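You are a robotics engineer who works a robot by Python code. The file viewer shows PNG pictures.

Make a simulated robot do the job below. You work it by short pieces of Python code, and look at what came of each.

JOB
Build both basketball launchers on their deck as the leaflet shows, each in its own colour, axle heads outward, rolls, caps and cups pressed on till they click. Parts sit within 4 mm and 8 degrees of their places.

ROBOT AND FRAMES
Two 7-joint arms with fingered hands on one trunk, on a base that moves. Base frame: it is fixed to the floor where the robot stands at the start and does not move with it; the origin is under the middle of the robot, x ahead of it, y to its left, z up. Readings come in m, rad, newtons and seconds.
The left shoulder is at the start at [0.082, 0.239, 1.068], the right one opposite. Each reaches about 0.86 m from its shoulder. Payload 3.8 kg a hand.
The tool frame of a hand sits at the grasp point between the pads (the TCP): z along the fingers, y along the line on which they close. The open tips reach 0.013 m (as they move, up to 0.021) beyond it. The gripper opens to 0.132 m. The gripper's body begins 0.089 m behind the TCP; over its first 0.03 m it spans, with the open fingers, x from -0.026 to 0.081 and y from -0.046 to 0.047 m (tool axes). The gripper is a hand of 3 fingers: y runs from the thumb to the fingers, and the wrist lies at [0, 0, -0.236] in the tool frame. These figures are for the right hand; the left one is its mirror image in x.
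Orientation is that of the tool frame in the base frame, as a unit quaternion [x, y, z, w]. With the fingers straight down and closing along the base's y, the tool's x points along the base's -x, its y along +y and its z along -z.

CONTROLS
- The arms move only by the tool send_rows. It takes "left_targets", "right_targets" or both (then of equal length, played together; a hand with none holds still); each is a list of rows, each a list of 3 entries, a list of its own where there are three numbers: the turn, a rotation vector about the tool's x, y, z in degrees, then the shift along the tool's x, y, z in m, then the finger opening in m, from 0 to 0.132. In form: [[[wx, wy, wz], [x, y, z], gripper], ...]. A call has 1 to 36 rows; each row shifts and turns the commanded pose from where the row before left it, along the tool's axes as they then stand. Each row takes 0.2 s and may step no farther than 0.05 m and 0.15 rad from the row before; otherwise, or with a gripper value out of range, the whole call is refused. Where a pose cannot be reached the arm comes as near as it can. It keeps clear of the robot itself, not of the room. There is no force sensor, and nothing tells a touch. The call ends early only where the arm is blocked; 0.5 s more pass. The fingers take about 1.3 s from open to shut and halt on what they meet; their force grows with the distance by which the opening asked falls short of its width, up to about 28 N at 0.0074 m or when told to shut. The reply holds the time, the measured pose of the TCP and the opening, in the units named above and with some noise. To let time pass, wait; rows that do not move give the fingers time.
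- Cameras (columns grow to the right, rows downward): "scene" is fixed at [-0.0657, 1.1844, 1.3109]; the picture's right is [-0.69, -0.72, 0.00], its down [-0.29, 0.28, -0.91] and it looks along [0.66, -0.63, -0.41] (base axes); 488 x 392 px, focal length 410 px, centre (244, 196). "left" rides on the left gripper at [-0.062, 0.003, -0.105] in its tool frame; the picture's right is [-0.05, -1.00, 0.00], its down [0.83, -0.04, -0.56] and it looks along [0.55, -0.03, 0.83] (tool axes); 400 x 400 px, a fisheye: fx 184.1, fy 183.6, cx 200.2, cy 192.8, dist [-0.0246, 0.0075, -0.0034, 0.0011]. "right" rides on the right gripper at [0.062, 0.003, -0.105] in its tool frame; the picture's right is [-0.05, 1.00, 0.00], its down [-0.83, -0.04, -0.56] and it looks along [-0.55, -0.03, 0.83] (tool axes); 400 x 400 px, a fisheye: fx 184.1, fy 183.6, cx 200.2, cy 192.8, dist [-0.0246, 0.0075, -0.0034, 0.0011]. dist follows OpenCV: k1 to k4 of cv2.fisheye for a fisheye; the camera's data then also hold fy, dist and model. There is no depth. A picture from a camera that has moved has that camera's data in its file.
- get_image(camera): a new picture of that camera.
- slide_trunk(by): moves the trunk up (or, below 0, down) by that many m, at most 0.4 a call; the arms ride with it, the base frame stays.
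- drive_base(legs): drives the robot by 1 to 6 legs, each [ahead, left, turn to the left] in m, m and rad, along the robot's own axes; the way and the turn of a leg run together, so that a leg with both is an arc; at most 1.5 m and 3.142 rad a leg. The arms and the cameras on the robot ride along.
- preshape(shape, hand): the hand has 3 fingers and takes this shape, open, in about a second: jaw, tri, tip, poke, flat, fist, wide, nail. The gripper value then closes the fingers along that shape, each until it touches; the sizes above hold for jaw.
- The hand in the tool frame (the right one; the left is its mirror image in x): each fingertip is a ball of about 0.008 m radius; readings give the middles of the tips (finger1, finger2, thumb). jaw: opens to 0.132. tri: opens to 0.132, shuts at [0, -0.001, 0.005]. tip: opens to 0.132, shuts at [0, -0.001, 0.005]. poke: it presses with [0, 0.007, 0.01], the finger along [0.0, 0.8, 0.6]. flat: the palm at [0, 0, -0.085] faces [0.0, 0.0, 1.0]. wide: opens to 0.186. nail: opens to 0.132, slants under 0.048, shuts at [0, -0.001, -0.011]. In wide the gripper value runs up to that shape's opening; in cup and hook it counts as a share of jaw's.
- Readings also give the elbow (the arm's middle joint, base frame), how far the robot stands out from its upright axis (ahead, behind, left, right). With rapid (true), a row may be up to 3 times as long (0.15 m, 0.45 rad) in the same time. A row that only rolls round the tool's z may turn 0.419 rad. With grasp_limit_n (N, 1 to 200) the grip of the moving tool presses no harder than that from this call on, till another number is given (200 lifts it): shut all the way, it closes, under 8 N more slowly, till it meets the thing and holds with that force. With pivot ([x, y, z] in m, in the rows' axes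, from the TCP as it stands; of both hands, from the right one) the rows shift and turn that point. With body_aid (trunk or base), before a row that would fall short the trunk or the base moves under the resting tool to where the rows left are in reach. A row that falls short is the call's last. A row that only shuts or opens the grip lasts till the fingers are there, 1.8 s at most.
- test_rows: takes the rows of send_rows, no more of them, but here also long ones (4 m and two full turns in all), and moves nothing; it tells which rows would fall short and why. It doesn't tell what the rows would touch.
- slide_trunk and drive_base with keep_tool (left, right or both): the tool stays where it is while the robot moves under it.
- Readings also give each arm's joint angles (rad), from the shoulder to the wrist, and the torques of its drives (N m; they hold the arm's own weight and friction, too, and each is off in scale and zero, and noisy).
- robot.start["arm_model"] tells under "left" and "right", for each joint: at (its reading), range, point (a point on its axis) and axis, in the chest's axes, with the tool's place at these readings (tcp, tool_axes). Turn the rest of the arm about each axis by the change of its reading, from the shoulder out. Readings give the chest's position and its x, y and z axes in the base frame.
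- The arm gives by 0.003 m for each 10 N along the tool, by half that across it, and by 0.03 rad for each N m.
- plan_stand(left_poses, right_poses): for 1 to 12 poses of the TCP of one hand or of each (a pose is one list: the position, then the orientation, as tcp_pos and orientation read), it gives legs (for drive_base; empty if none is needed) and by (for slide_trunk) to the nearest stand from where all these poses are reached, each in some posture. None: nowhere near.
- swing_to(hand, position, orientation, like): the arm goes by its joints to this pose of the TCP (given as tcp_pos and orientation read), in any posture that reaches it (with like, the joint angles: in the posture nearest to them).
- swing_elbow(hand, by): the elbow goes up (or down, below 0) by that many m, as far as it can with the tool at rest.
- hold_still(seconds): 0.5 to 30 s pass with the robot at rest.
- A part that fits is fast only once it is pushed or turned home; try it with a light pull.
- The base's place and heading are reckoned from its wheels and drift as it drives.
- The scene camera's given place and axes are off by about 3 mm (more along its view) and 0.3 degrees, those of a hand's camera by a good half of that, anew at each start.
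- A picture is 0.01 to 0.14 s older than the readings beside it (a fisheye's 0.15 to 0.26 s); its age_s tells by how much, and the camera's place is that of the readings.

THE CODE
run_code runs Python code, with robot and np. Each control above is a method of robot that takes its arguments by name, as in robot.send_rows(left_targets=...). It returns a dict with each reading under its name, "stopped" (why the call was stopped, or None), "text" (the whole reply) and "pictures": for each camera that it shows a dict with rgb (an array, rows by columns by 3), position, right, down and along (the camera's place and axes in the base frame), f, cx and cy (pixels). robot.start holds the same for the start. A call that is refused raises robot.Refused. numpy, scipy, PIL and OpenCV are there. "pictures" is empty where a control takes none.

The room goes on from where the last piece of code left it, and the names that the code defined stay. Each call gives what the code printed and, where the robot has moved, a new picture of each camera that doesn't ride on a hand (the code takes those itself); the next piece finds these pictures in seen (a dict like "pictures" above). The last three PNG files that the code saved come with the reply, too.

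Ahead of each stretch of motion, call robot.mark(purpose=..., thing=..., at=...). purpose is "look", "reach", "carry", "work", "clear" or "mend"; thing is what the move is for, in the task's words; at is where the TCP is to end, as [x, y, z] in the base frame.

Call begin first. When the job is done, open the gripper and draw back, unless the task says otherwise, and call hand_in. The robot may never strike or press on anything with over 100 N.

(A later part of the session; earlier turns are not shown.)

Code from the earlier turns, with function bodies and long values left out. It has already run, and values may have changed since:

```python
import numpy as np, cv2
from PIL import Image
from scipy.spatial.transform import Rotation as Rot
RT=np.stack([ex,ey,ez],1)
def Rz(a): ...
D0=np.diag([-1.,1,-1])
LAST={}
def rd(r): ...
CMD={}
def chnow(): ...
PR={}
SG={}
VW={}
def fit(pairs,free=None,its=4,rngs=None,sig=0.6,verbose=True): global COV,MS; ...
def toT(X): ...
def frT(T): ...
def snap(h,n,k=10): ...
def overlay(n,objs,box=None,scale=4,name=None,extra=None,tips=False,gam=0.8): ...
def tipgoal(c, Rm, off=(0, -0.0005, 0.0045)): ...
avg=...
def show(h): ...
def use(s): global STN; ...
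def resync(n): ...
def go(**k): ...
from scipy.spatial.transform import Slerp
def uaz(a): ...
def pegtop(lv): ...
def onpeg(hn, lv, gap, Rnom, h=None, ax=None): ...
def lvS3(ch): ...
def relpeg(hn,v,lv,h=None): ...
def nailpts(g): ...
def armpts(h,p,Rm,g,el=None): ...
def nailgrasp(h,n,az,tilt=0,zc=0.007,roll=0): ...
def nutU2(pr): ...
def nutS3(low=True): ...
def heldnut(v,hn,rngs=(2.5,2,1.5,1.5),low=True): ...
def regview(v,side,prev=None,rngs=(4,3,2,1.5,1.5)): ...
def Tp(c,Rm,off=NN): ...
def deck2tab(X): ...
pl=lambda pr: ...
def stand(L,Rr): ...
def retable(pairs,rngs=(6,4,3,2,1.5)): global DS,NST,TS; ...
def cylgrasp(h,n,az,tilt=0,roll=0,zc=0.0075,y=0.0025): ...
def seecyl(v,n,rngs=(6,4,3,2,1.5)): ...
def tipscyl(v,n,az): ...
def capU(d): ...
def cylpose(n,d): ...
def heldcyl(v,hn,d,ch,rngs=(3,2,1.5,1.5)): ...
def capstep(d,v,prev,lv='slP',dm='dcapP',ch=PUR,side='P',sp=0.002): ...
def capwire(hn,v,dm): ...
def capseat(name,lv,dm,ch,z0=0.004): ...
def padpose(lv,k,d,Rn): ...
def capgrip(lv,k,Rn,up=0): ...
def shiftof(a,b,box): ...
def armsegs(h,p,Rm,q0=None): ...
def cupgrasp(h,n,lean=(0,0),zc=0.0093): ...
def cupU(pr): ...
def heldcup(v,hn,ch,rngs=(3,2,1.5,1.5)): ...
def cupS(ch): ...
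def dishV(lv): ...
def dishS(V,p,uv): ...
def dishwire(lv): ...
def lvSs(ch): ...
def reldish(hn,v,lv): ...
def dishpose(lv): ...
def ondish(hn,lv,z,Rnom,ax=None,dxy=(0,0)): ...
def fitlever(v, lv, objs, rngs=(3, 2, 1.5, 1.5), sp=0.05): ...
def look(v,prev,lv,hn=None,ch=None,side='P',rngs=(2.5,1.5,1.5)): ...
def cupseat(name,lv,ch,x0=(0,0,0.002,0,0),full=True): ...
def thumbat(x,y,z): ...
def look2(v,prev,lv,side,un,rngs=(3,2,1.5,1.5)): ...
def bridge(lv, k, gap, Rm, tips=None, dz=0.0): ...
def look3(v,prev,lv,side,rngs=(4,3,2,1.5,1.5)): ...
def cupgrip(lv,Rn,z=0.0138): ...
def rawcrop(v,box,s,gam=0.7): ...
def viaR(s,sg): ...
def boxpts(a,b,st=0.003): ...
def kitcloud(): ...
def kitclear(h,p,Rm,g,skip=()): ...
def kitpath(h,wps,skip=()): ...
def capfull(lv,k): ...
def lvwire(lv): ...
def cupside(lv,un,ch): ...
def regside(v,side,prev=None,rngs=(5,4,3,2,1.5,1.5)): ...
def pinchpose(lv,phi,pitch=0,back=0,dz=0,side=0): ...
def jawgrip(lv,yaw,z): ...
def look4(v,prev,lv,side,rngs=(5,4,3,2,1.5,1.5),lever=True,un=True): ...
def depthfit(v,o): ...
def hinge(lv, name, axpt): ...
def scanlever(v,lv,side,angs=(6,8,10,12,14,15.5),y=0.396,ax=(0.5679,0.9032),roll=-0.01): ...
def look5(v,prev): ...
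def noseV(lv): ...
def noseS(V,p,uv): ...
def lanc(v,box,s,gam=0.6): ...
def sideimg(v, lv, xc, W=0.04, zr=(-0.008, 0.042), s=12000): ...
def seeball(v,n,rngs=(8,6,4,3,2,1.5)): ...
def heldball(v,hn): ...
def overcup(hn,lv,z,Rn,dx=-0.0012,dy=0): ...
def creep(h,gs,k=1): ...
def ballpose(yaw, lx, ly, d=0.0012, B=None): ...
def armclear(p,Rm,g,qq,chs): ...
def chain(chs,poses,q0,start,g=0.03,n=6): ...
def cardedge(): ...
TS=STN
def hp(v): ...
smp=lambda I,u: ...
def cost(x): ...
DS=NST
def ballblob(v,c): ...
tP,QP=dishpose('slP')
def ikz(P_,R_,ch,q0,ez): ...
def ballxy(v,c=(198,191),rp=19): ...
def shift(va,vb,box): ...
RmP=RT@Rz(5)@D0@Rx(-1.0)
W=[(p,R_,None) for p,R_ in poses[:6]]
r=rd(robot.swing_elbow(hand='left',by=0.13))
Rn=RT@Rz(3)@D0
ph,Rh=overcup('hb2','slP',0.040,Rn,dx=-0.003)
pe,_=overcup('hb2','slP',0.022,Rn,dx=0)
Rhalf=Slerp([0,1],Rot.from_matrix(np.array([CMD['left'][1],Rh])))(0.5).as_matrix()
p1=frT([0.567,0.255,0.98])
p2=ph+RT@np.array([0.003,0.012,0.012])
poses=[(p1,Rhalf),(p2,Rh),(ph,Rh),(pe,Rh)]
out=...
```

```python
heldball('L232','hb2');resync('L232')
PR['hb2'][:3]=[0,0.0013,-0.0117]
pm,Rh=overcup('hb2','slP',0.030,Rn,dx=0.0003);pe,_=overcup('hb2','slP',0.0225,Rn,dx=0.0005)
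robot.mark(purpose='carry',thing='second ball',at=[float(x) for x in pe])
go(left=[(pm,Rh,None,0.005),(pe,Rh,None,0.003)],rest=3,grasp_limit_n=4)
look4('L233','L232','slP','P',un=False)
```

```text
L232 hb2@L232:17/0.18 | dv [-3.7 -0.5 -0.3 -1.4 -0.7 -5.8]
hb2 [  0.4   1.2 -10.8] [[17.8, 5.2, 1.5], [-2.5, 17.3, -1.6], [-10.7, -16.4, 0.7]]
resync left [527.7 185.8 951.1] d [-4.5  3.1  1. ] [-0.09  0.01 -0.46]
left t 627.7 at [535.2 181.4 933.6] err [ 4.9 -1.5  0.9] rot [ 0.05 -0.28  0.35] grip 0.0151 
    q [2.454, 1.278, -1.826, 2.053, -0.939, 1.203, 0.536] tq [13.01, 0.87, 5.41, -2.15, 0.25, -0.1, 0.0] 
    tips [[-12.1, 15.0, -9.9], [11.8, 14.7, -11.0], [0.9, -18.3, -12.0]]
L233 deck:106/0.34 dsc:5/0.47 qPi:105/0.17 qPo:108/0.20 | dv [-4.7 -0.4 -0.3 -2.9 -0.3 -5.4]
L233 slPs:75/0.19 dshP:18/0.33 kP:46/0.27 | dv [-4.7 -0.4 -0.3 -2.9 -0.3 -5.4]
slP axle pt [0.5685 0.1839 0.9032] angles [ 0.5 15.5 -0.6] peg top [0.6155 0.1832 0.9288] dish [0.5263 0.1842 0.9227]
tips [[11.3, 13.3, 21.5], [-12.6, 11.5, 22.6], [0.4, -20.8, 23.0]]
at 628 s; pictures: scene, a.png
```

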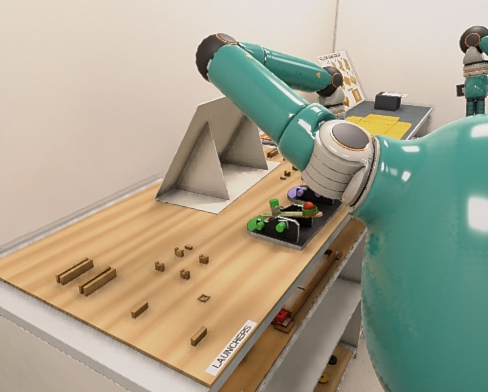

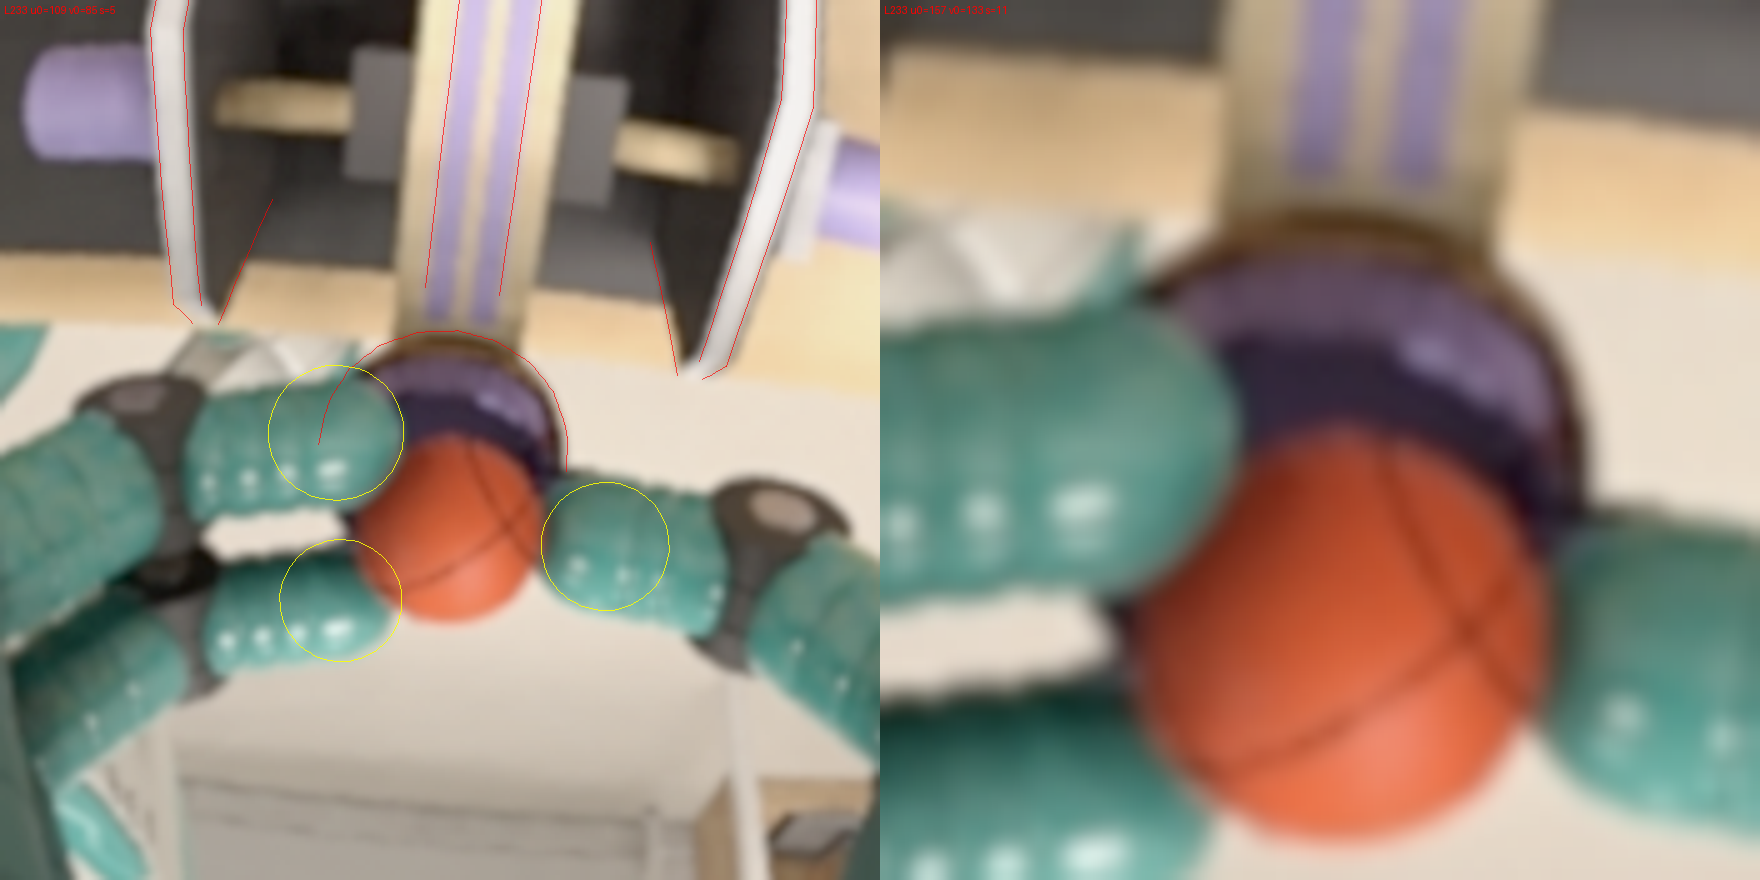

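```python
robot.mark(purpose='clear',thing='second ball',at=[float(x) for x in CMD['left'][0]])
creep('left',[0.016,0.02,0.024,0.03,0.03,0.03])
look4('L234','L233','slP','P',un=False)
```

```text
left t 629.9 at [535.2 181.4 933.7] err [ 4.9 -1.5  1. ] rot [ 0.05 -0.28  0.35] grip 0.029 
    q [2.454, 1.278, -1.826, 2.053, -0.937, 1.203, 0.536] tq [12.95, 0.44, 5.35, -2.13, 0.22, -0.08, -0.01] 
    tips [[-12.2, 23.4, -9.7], [12.2, 22.8, -10.1], [0.0, -22.9, -12.1]]
L234 deck:107/0.36 dsc:6/0.49 qPi:102/0.19 qPo:109/0.21 | dv [-4.6 -0.4 -0.3 -2.6 -0.5 -5.3]
L234 slPs:76/0.19 dshP:23/0.29 kP:46/0.37 | dv [-4.6 -0.4 -0.3 -2.6 -0.5 -5.3]
slP axle pt [0.5684 0.1839 0.9035] angles [ 0.4 15.6 -0.6] peg top [0.6155 0.1833 0.9289] dish [0.5263 0.1842 0.9231]
tips [[10.9, 21.6, 21.3], [-13.4, 19.5, 21.6], [1.6, -25.4, 22.8]]
at 630 s; pictures: scene, a.png
```

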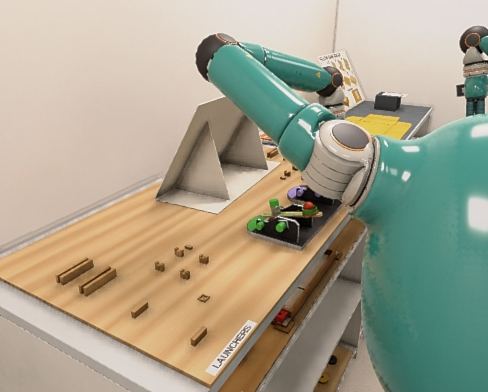

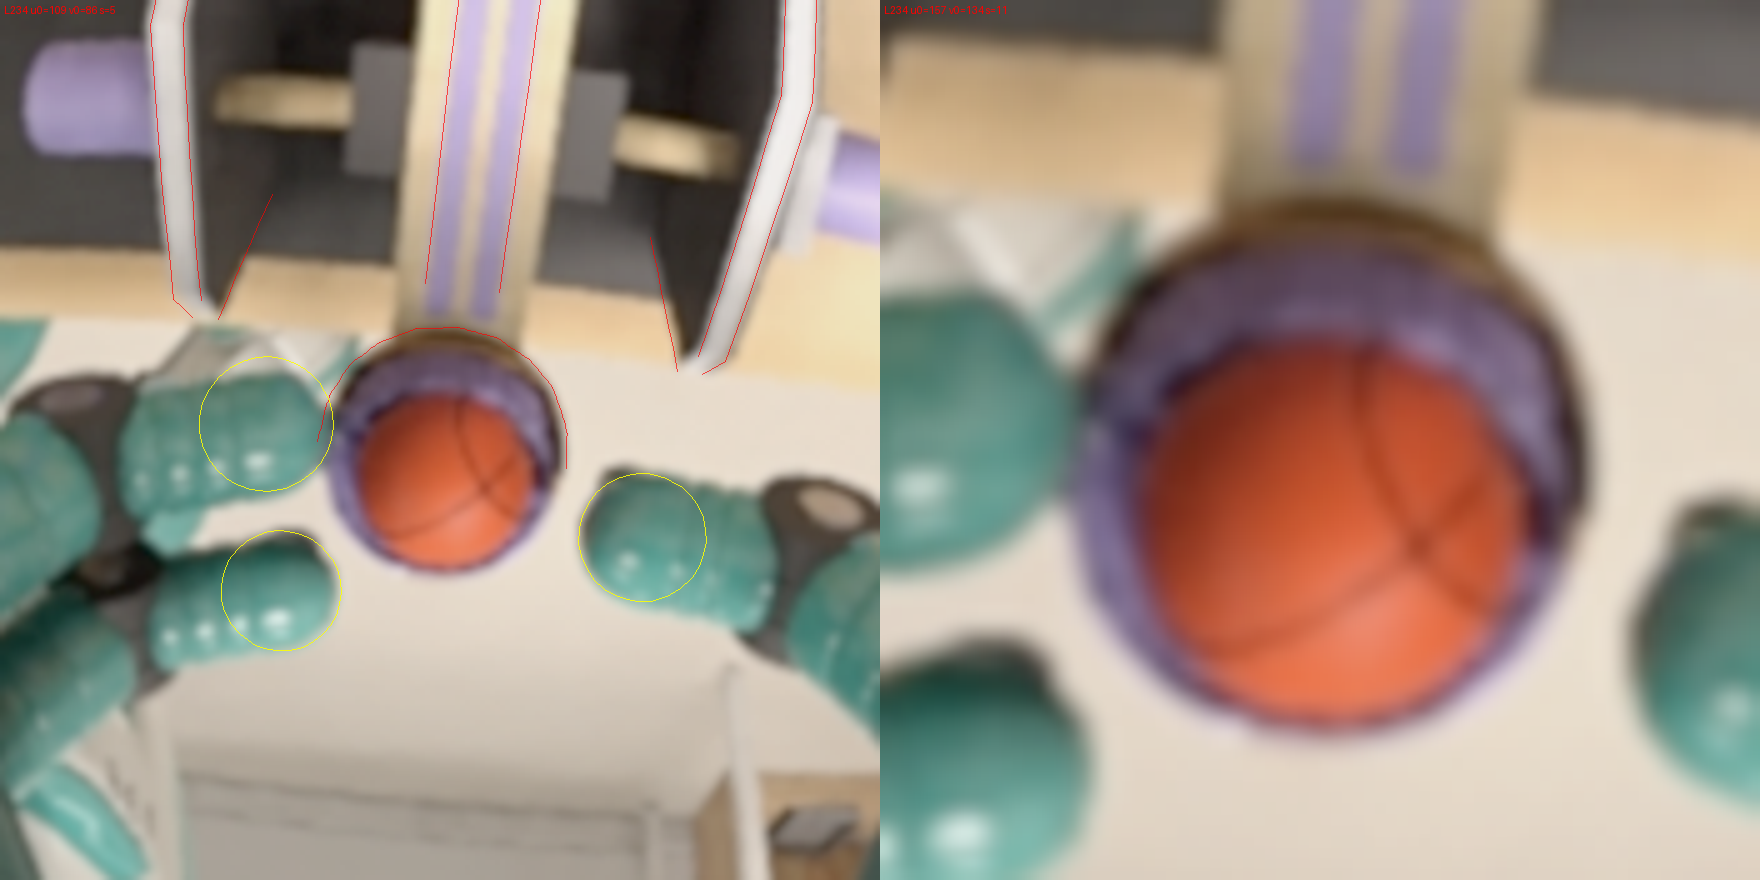

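```python
Rv=RT@Rz(0)@D0
pa=CMD['left'][0]+RT@(QP[:,2]*0.035);pz=frT([0.505,0.255,1.055])
poses=[(pa,CMD['left'][1]),(pz,Rv)]
use(TS);out,q4=chain(chnow(),poses,np.array(LAST['left_joint angles']),(CMD['left'][0],CMD['left'][1]),g=0.06);print(out);use(DS)
W=[(pa,None,0.045,0.018),(pz,Rv,0.11)]
kitpath('left',W)
if go(left=W,test=True,v=0.03) and min(o[1] for o in out)>50:
    robot.mark(purpose='clear',thing='purple launcher',at=[float(x) for x in pz])
    go(left=W,v=0.03,rest=2,grasp_limit_n=200)
    use(TS);print('elbow',np.round(toT(LAST['left_elbow']),3));use(DS)
    snap('left','L235',k=20)
    rawcrop('L235',(80,20,340,220),6,gam=0.8).save('a.png')
```

```text
[(185, 82, np.float64(0.0), np.float64(2.02), [0.73, 0.45, 1.24]), (189, 103, np.float64(0.0), np.float64(2.24), [0.7, 0.49, 1.29])]
left [0.54  0.182 0.966] [(8.5, 'slPcup'), (23.2, 'slP'), (23.6, 'Po')]
left [0.505 0.255 1.055] [(47.5, 'slPcup'), (62.9, 'slP'), (65.6, 'Pi')]
10 rows: ['every row is in reach']
left t 632.4 at [ 508.   252.9 1055.1] err [ 3.  -2.1  0.1] rot [-0.1   0.13  0.18] grip 0.1112 
    q [2.658, 1.347, -1.491, 2.227, -0.869, 1.581, 0.833] tq [9.37, -1.48, 4.35, -3.56, 0.06, -0.05, -0.03] 
    tips [[-12.2, 63.5, 6.1], [12.7, 63.0, 6.5], [-0.7, -64.1, 4.2]]
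elbow [0.714 0.473 1.27 ]
at 632 s; pictures: scene, a.png
```

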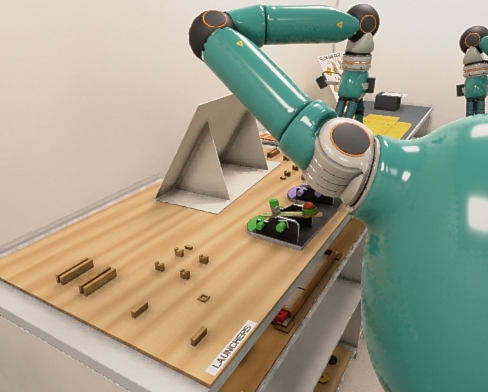

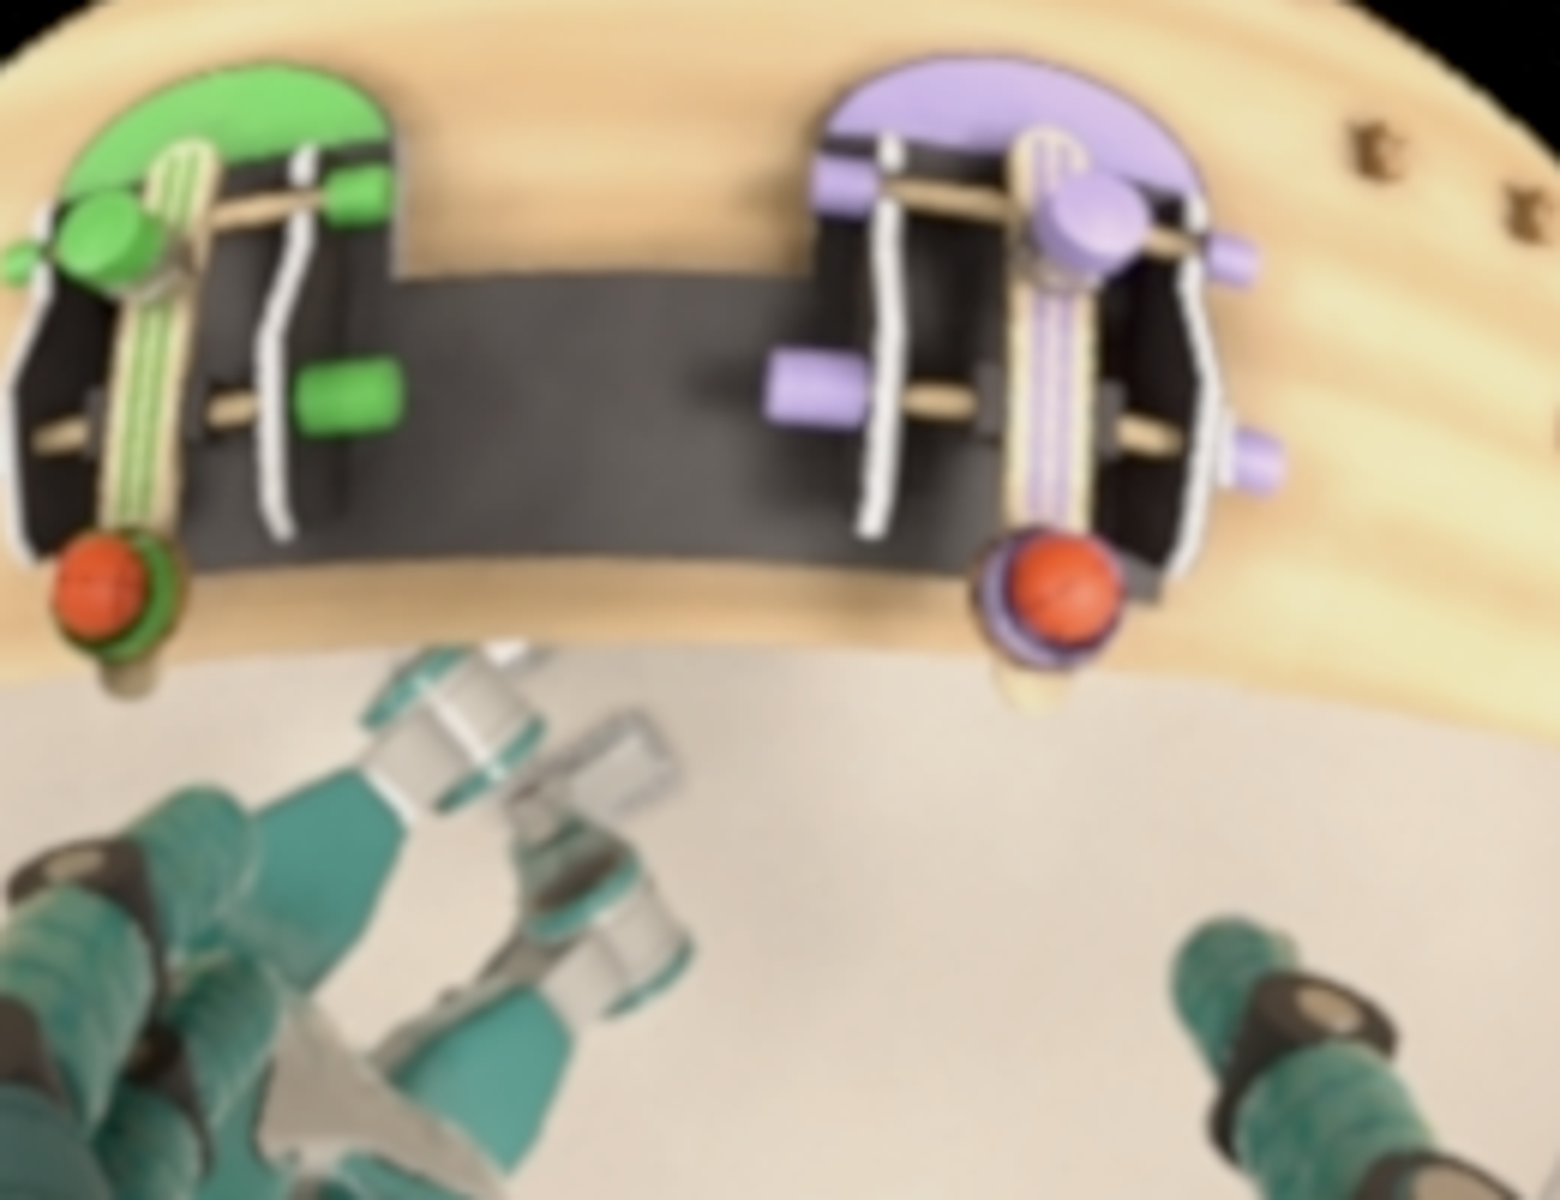

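```python
v='L235';SG['v_'+v][1][:]=[0.002]*3+[0.005]*3;PR['v_'+v][:]=PR['v_L234']
fit([(v,x) for x in['deck','dsc','qPi','qPo','qGi','qGo']],free=lambda n:n=='v_'+v,its=5,rngs=(4,3,2,1.5,1.5))
for lv,side in (('slG','G'),('slP','P')):
    fitlever(v,lv,[lv+'s','dsh'+side,'k'+side],sp=0.03)
objs=['deck','qPi','qPo','qGi','qGo','slGs','slPs','kG','kP','dshG','dshP']
print([k for k in OB] if 'OB' in globals() else '')
overlay(v,objs,(60,20,320,150),6,None,None,False,0.8).save('a.png')
p=avg('scene',20);im=Image.fromarray(np.clip(p['rgb'],0,255).astype(np.uint8)[170:260,235:345]).resize((1320,1080),Image.BICUBIC);im.save('b.png')
```

```text
L235 deck:116/0.24 dsc:47/0.35 qPi:48/0.13 qPo:53/0.08 qGi:49/0.18 qGo:49/0.31 | dv [-1.5 -0.7  1.3  3.   6.1 -8.3]
L235 slGs:36/0.97 dshG:13/0.28 kG:21/0.25 | dv [-1.5 -0.7  1.3  3.   6.1 -8.3]
slG axle pt [0.5672 0.3946 0.9025] angles [-0.5 14.6 -1.2] peg top [0.6138 0.3938 0.9289] dish [0.5247 0.3957 0.9213]
L235 slPs:35/0.25 dshP:10/0.18 kP:18/0.24 | dv [-1.5 -0.7  1.3  3.   6.1 -8.3]
slP axle pt [0.5684 0.184  0.9035] angles [ 0.5 15.2 -0.8] peg top [0.6152 0.1832 0.9293] dish [0.5261 0.1845 0.9228]
at 632 s; pictures: a.png, b.png
```

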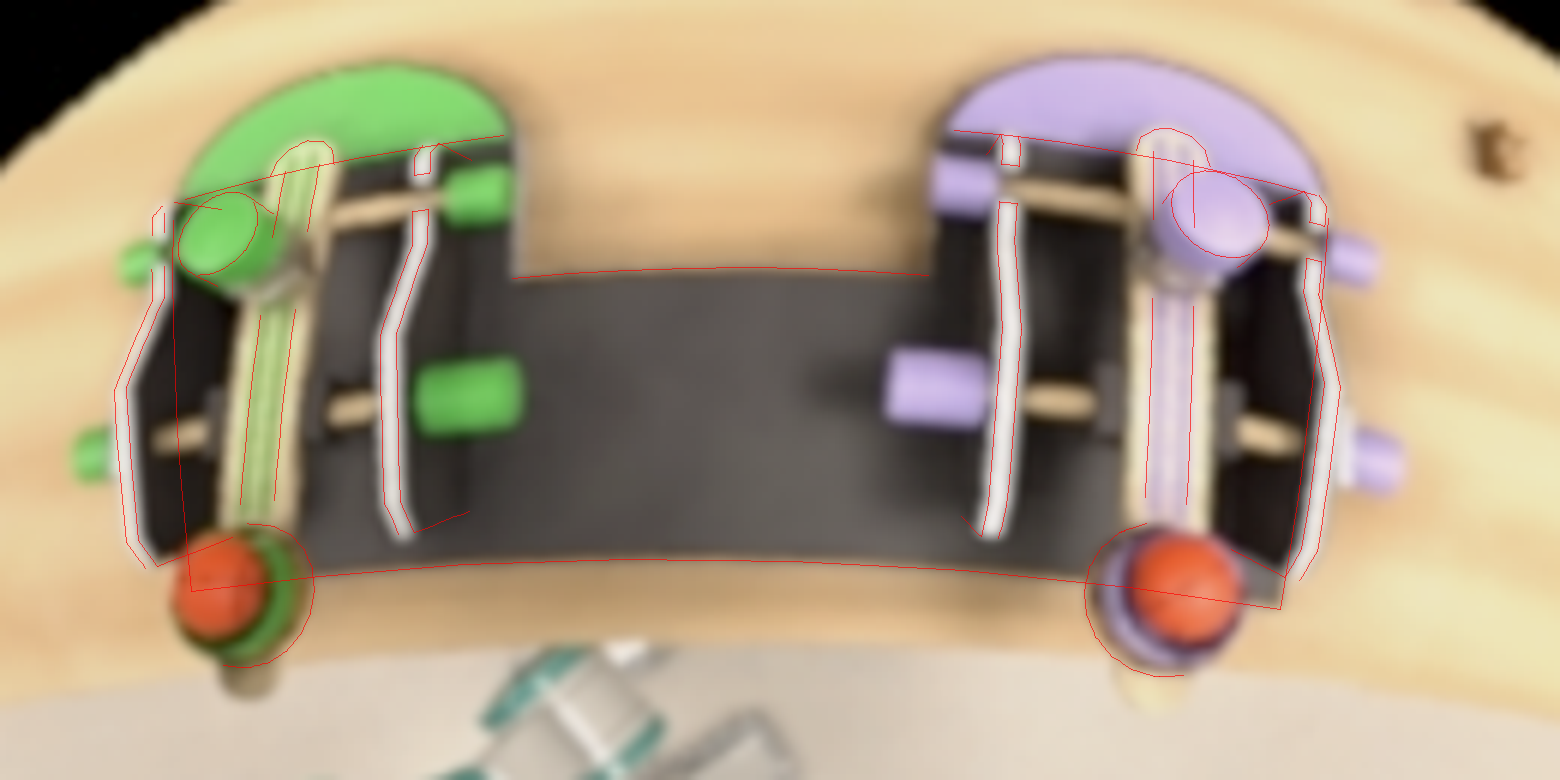

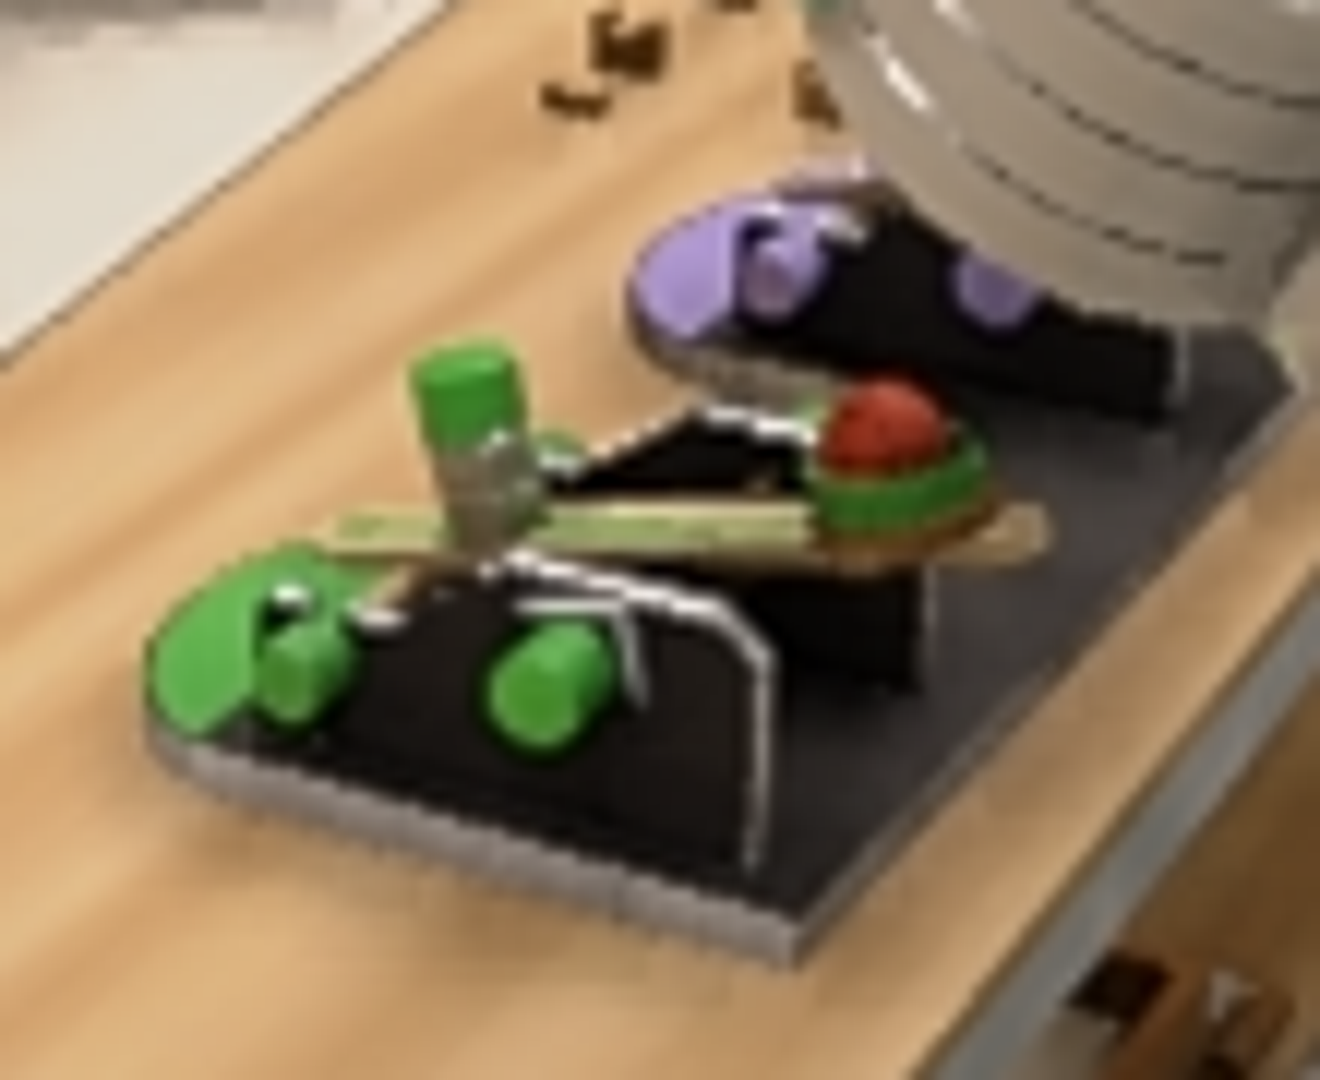

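Request:
hand_in()

```text
Handed in.
```

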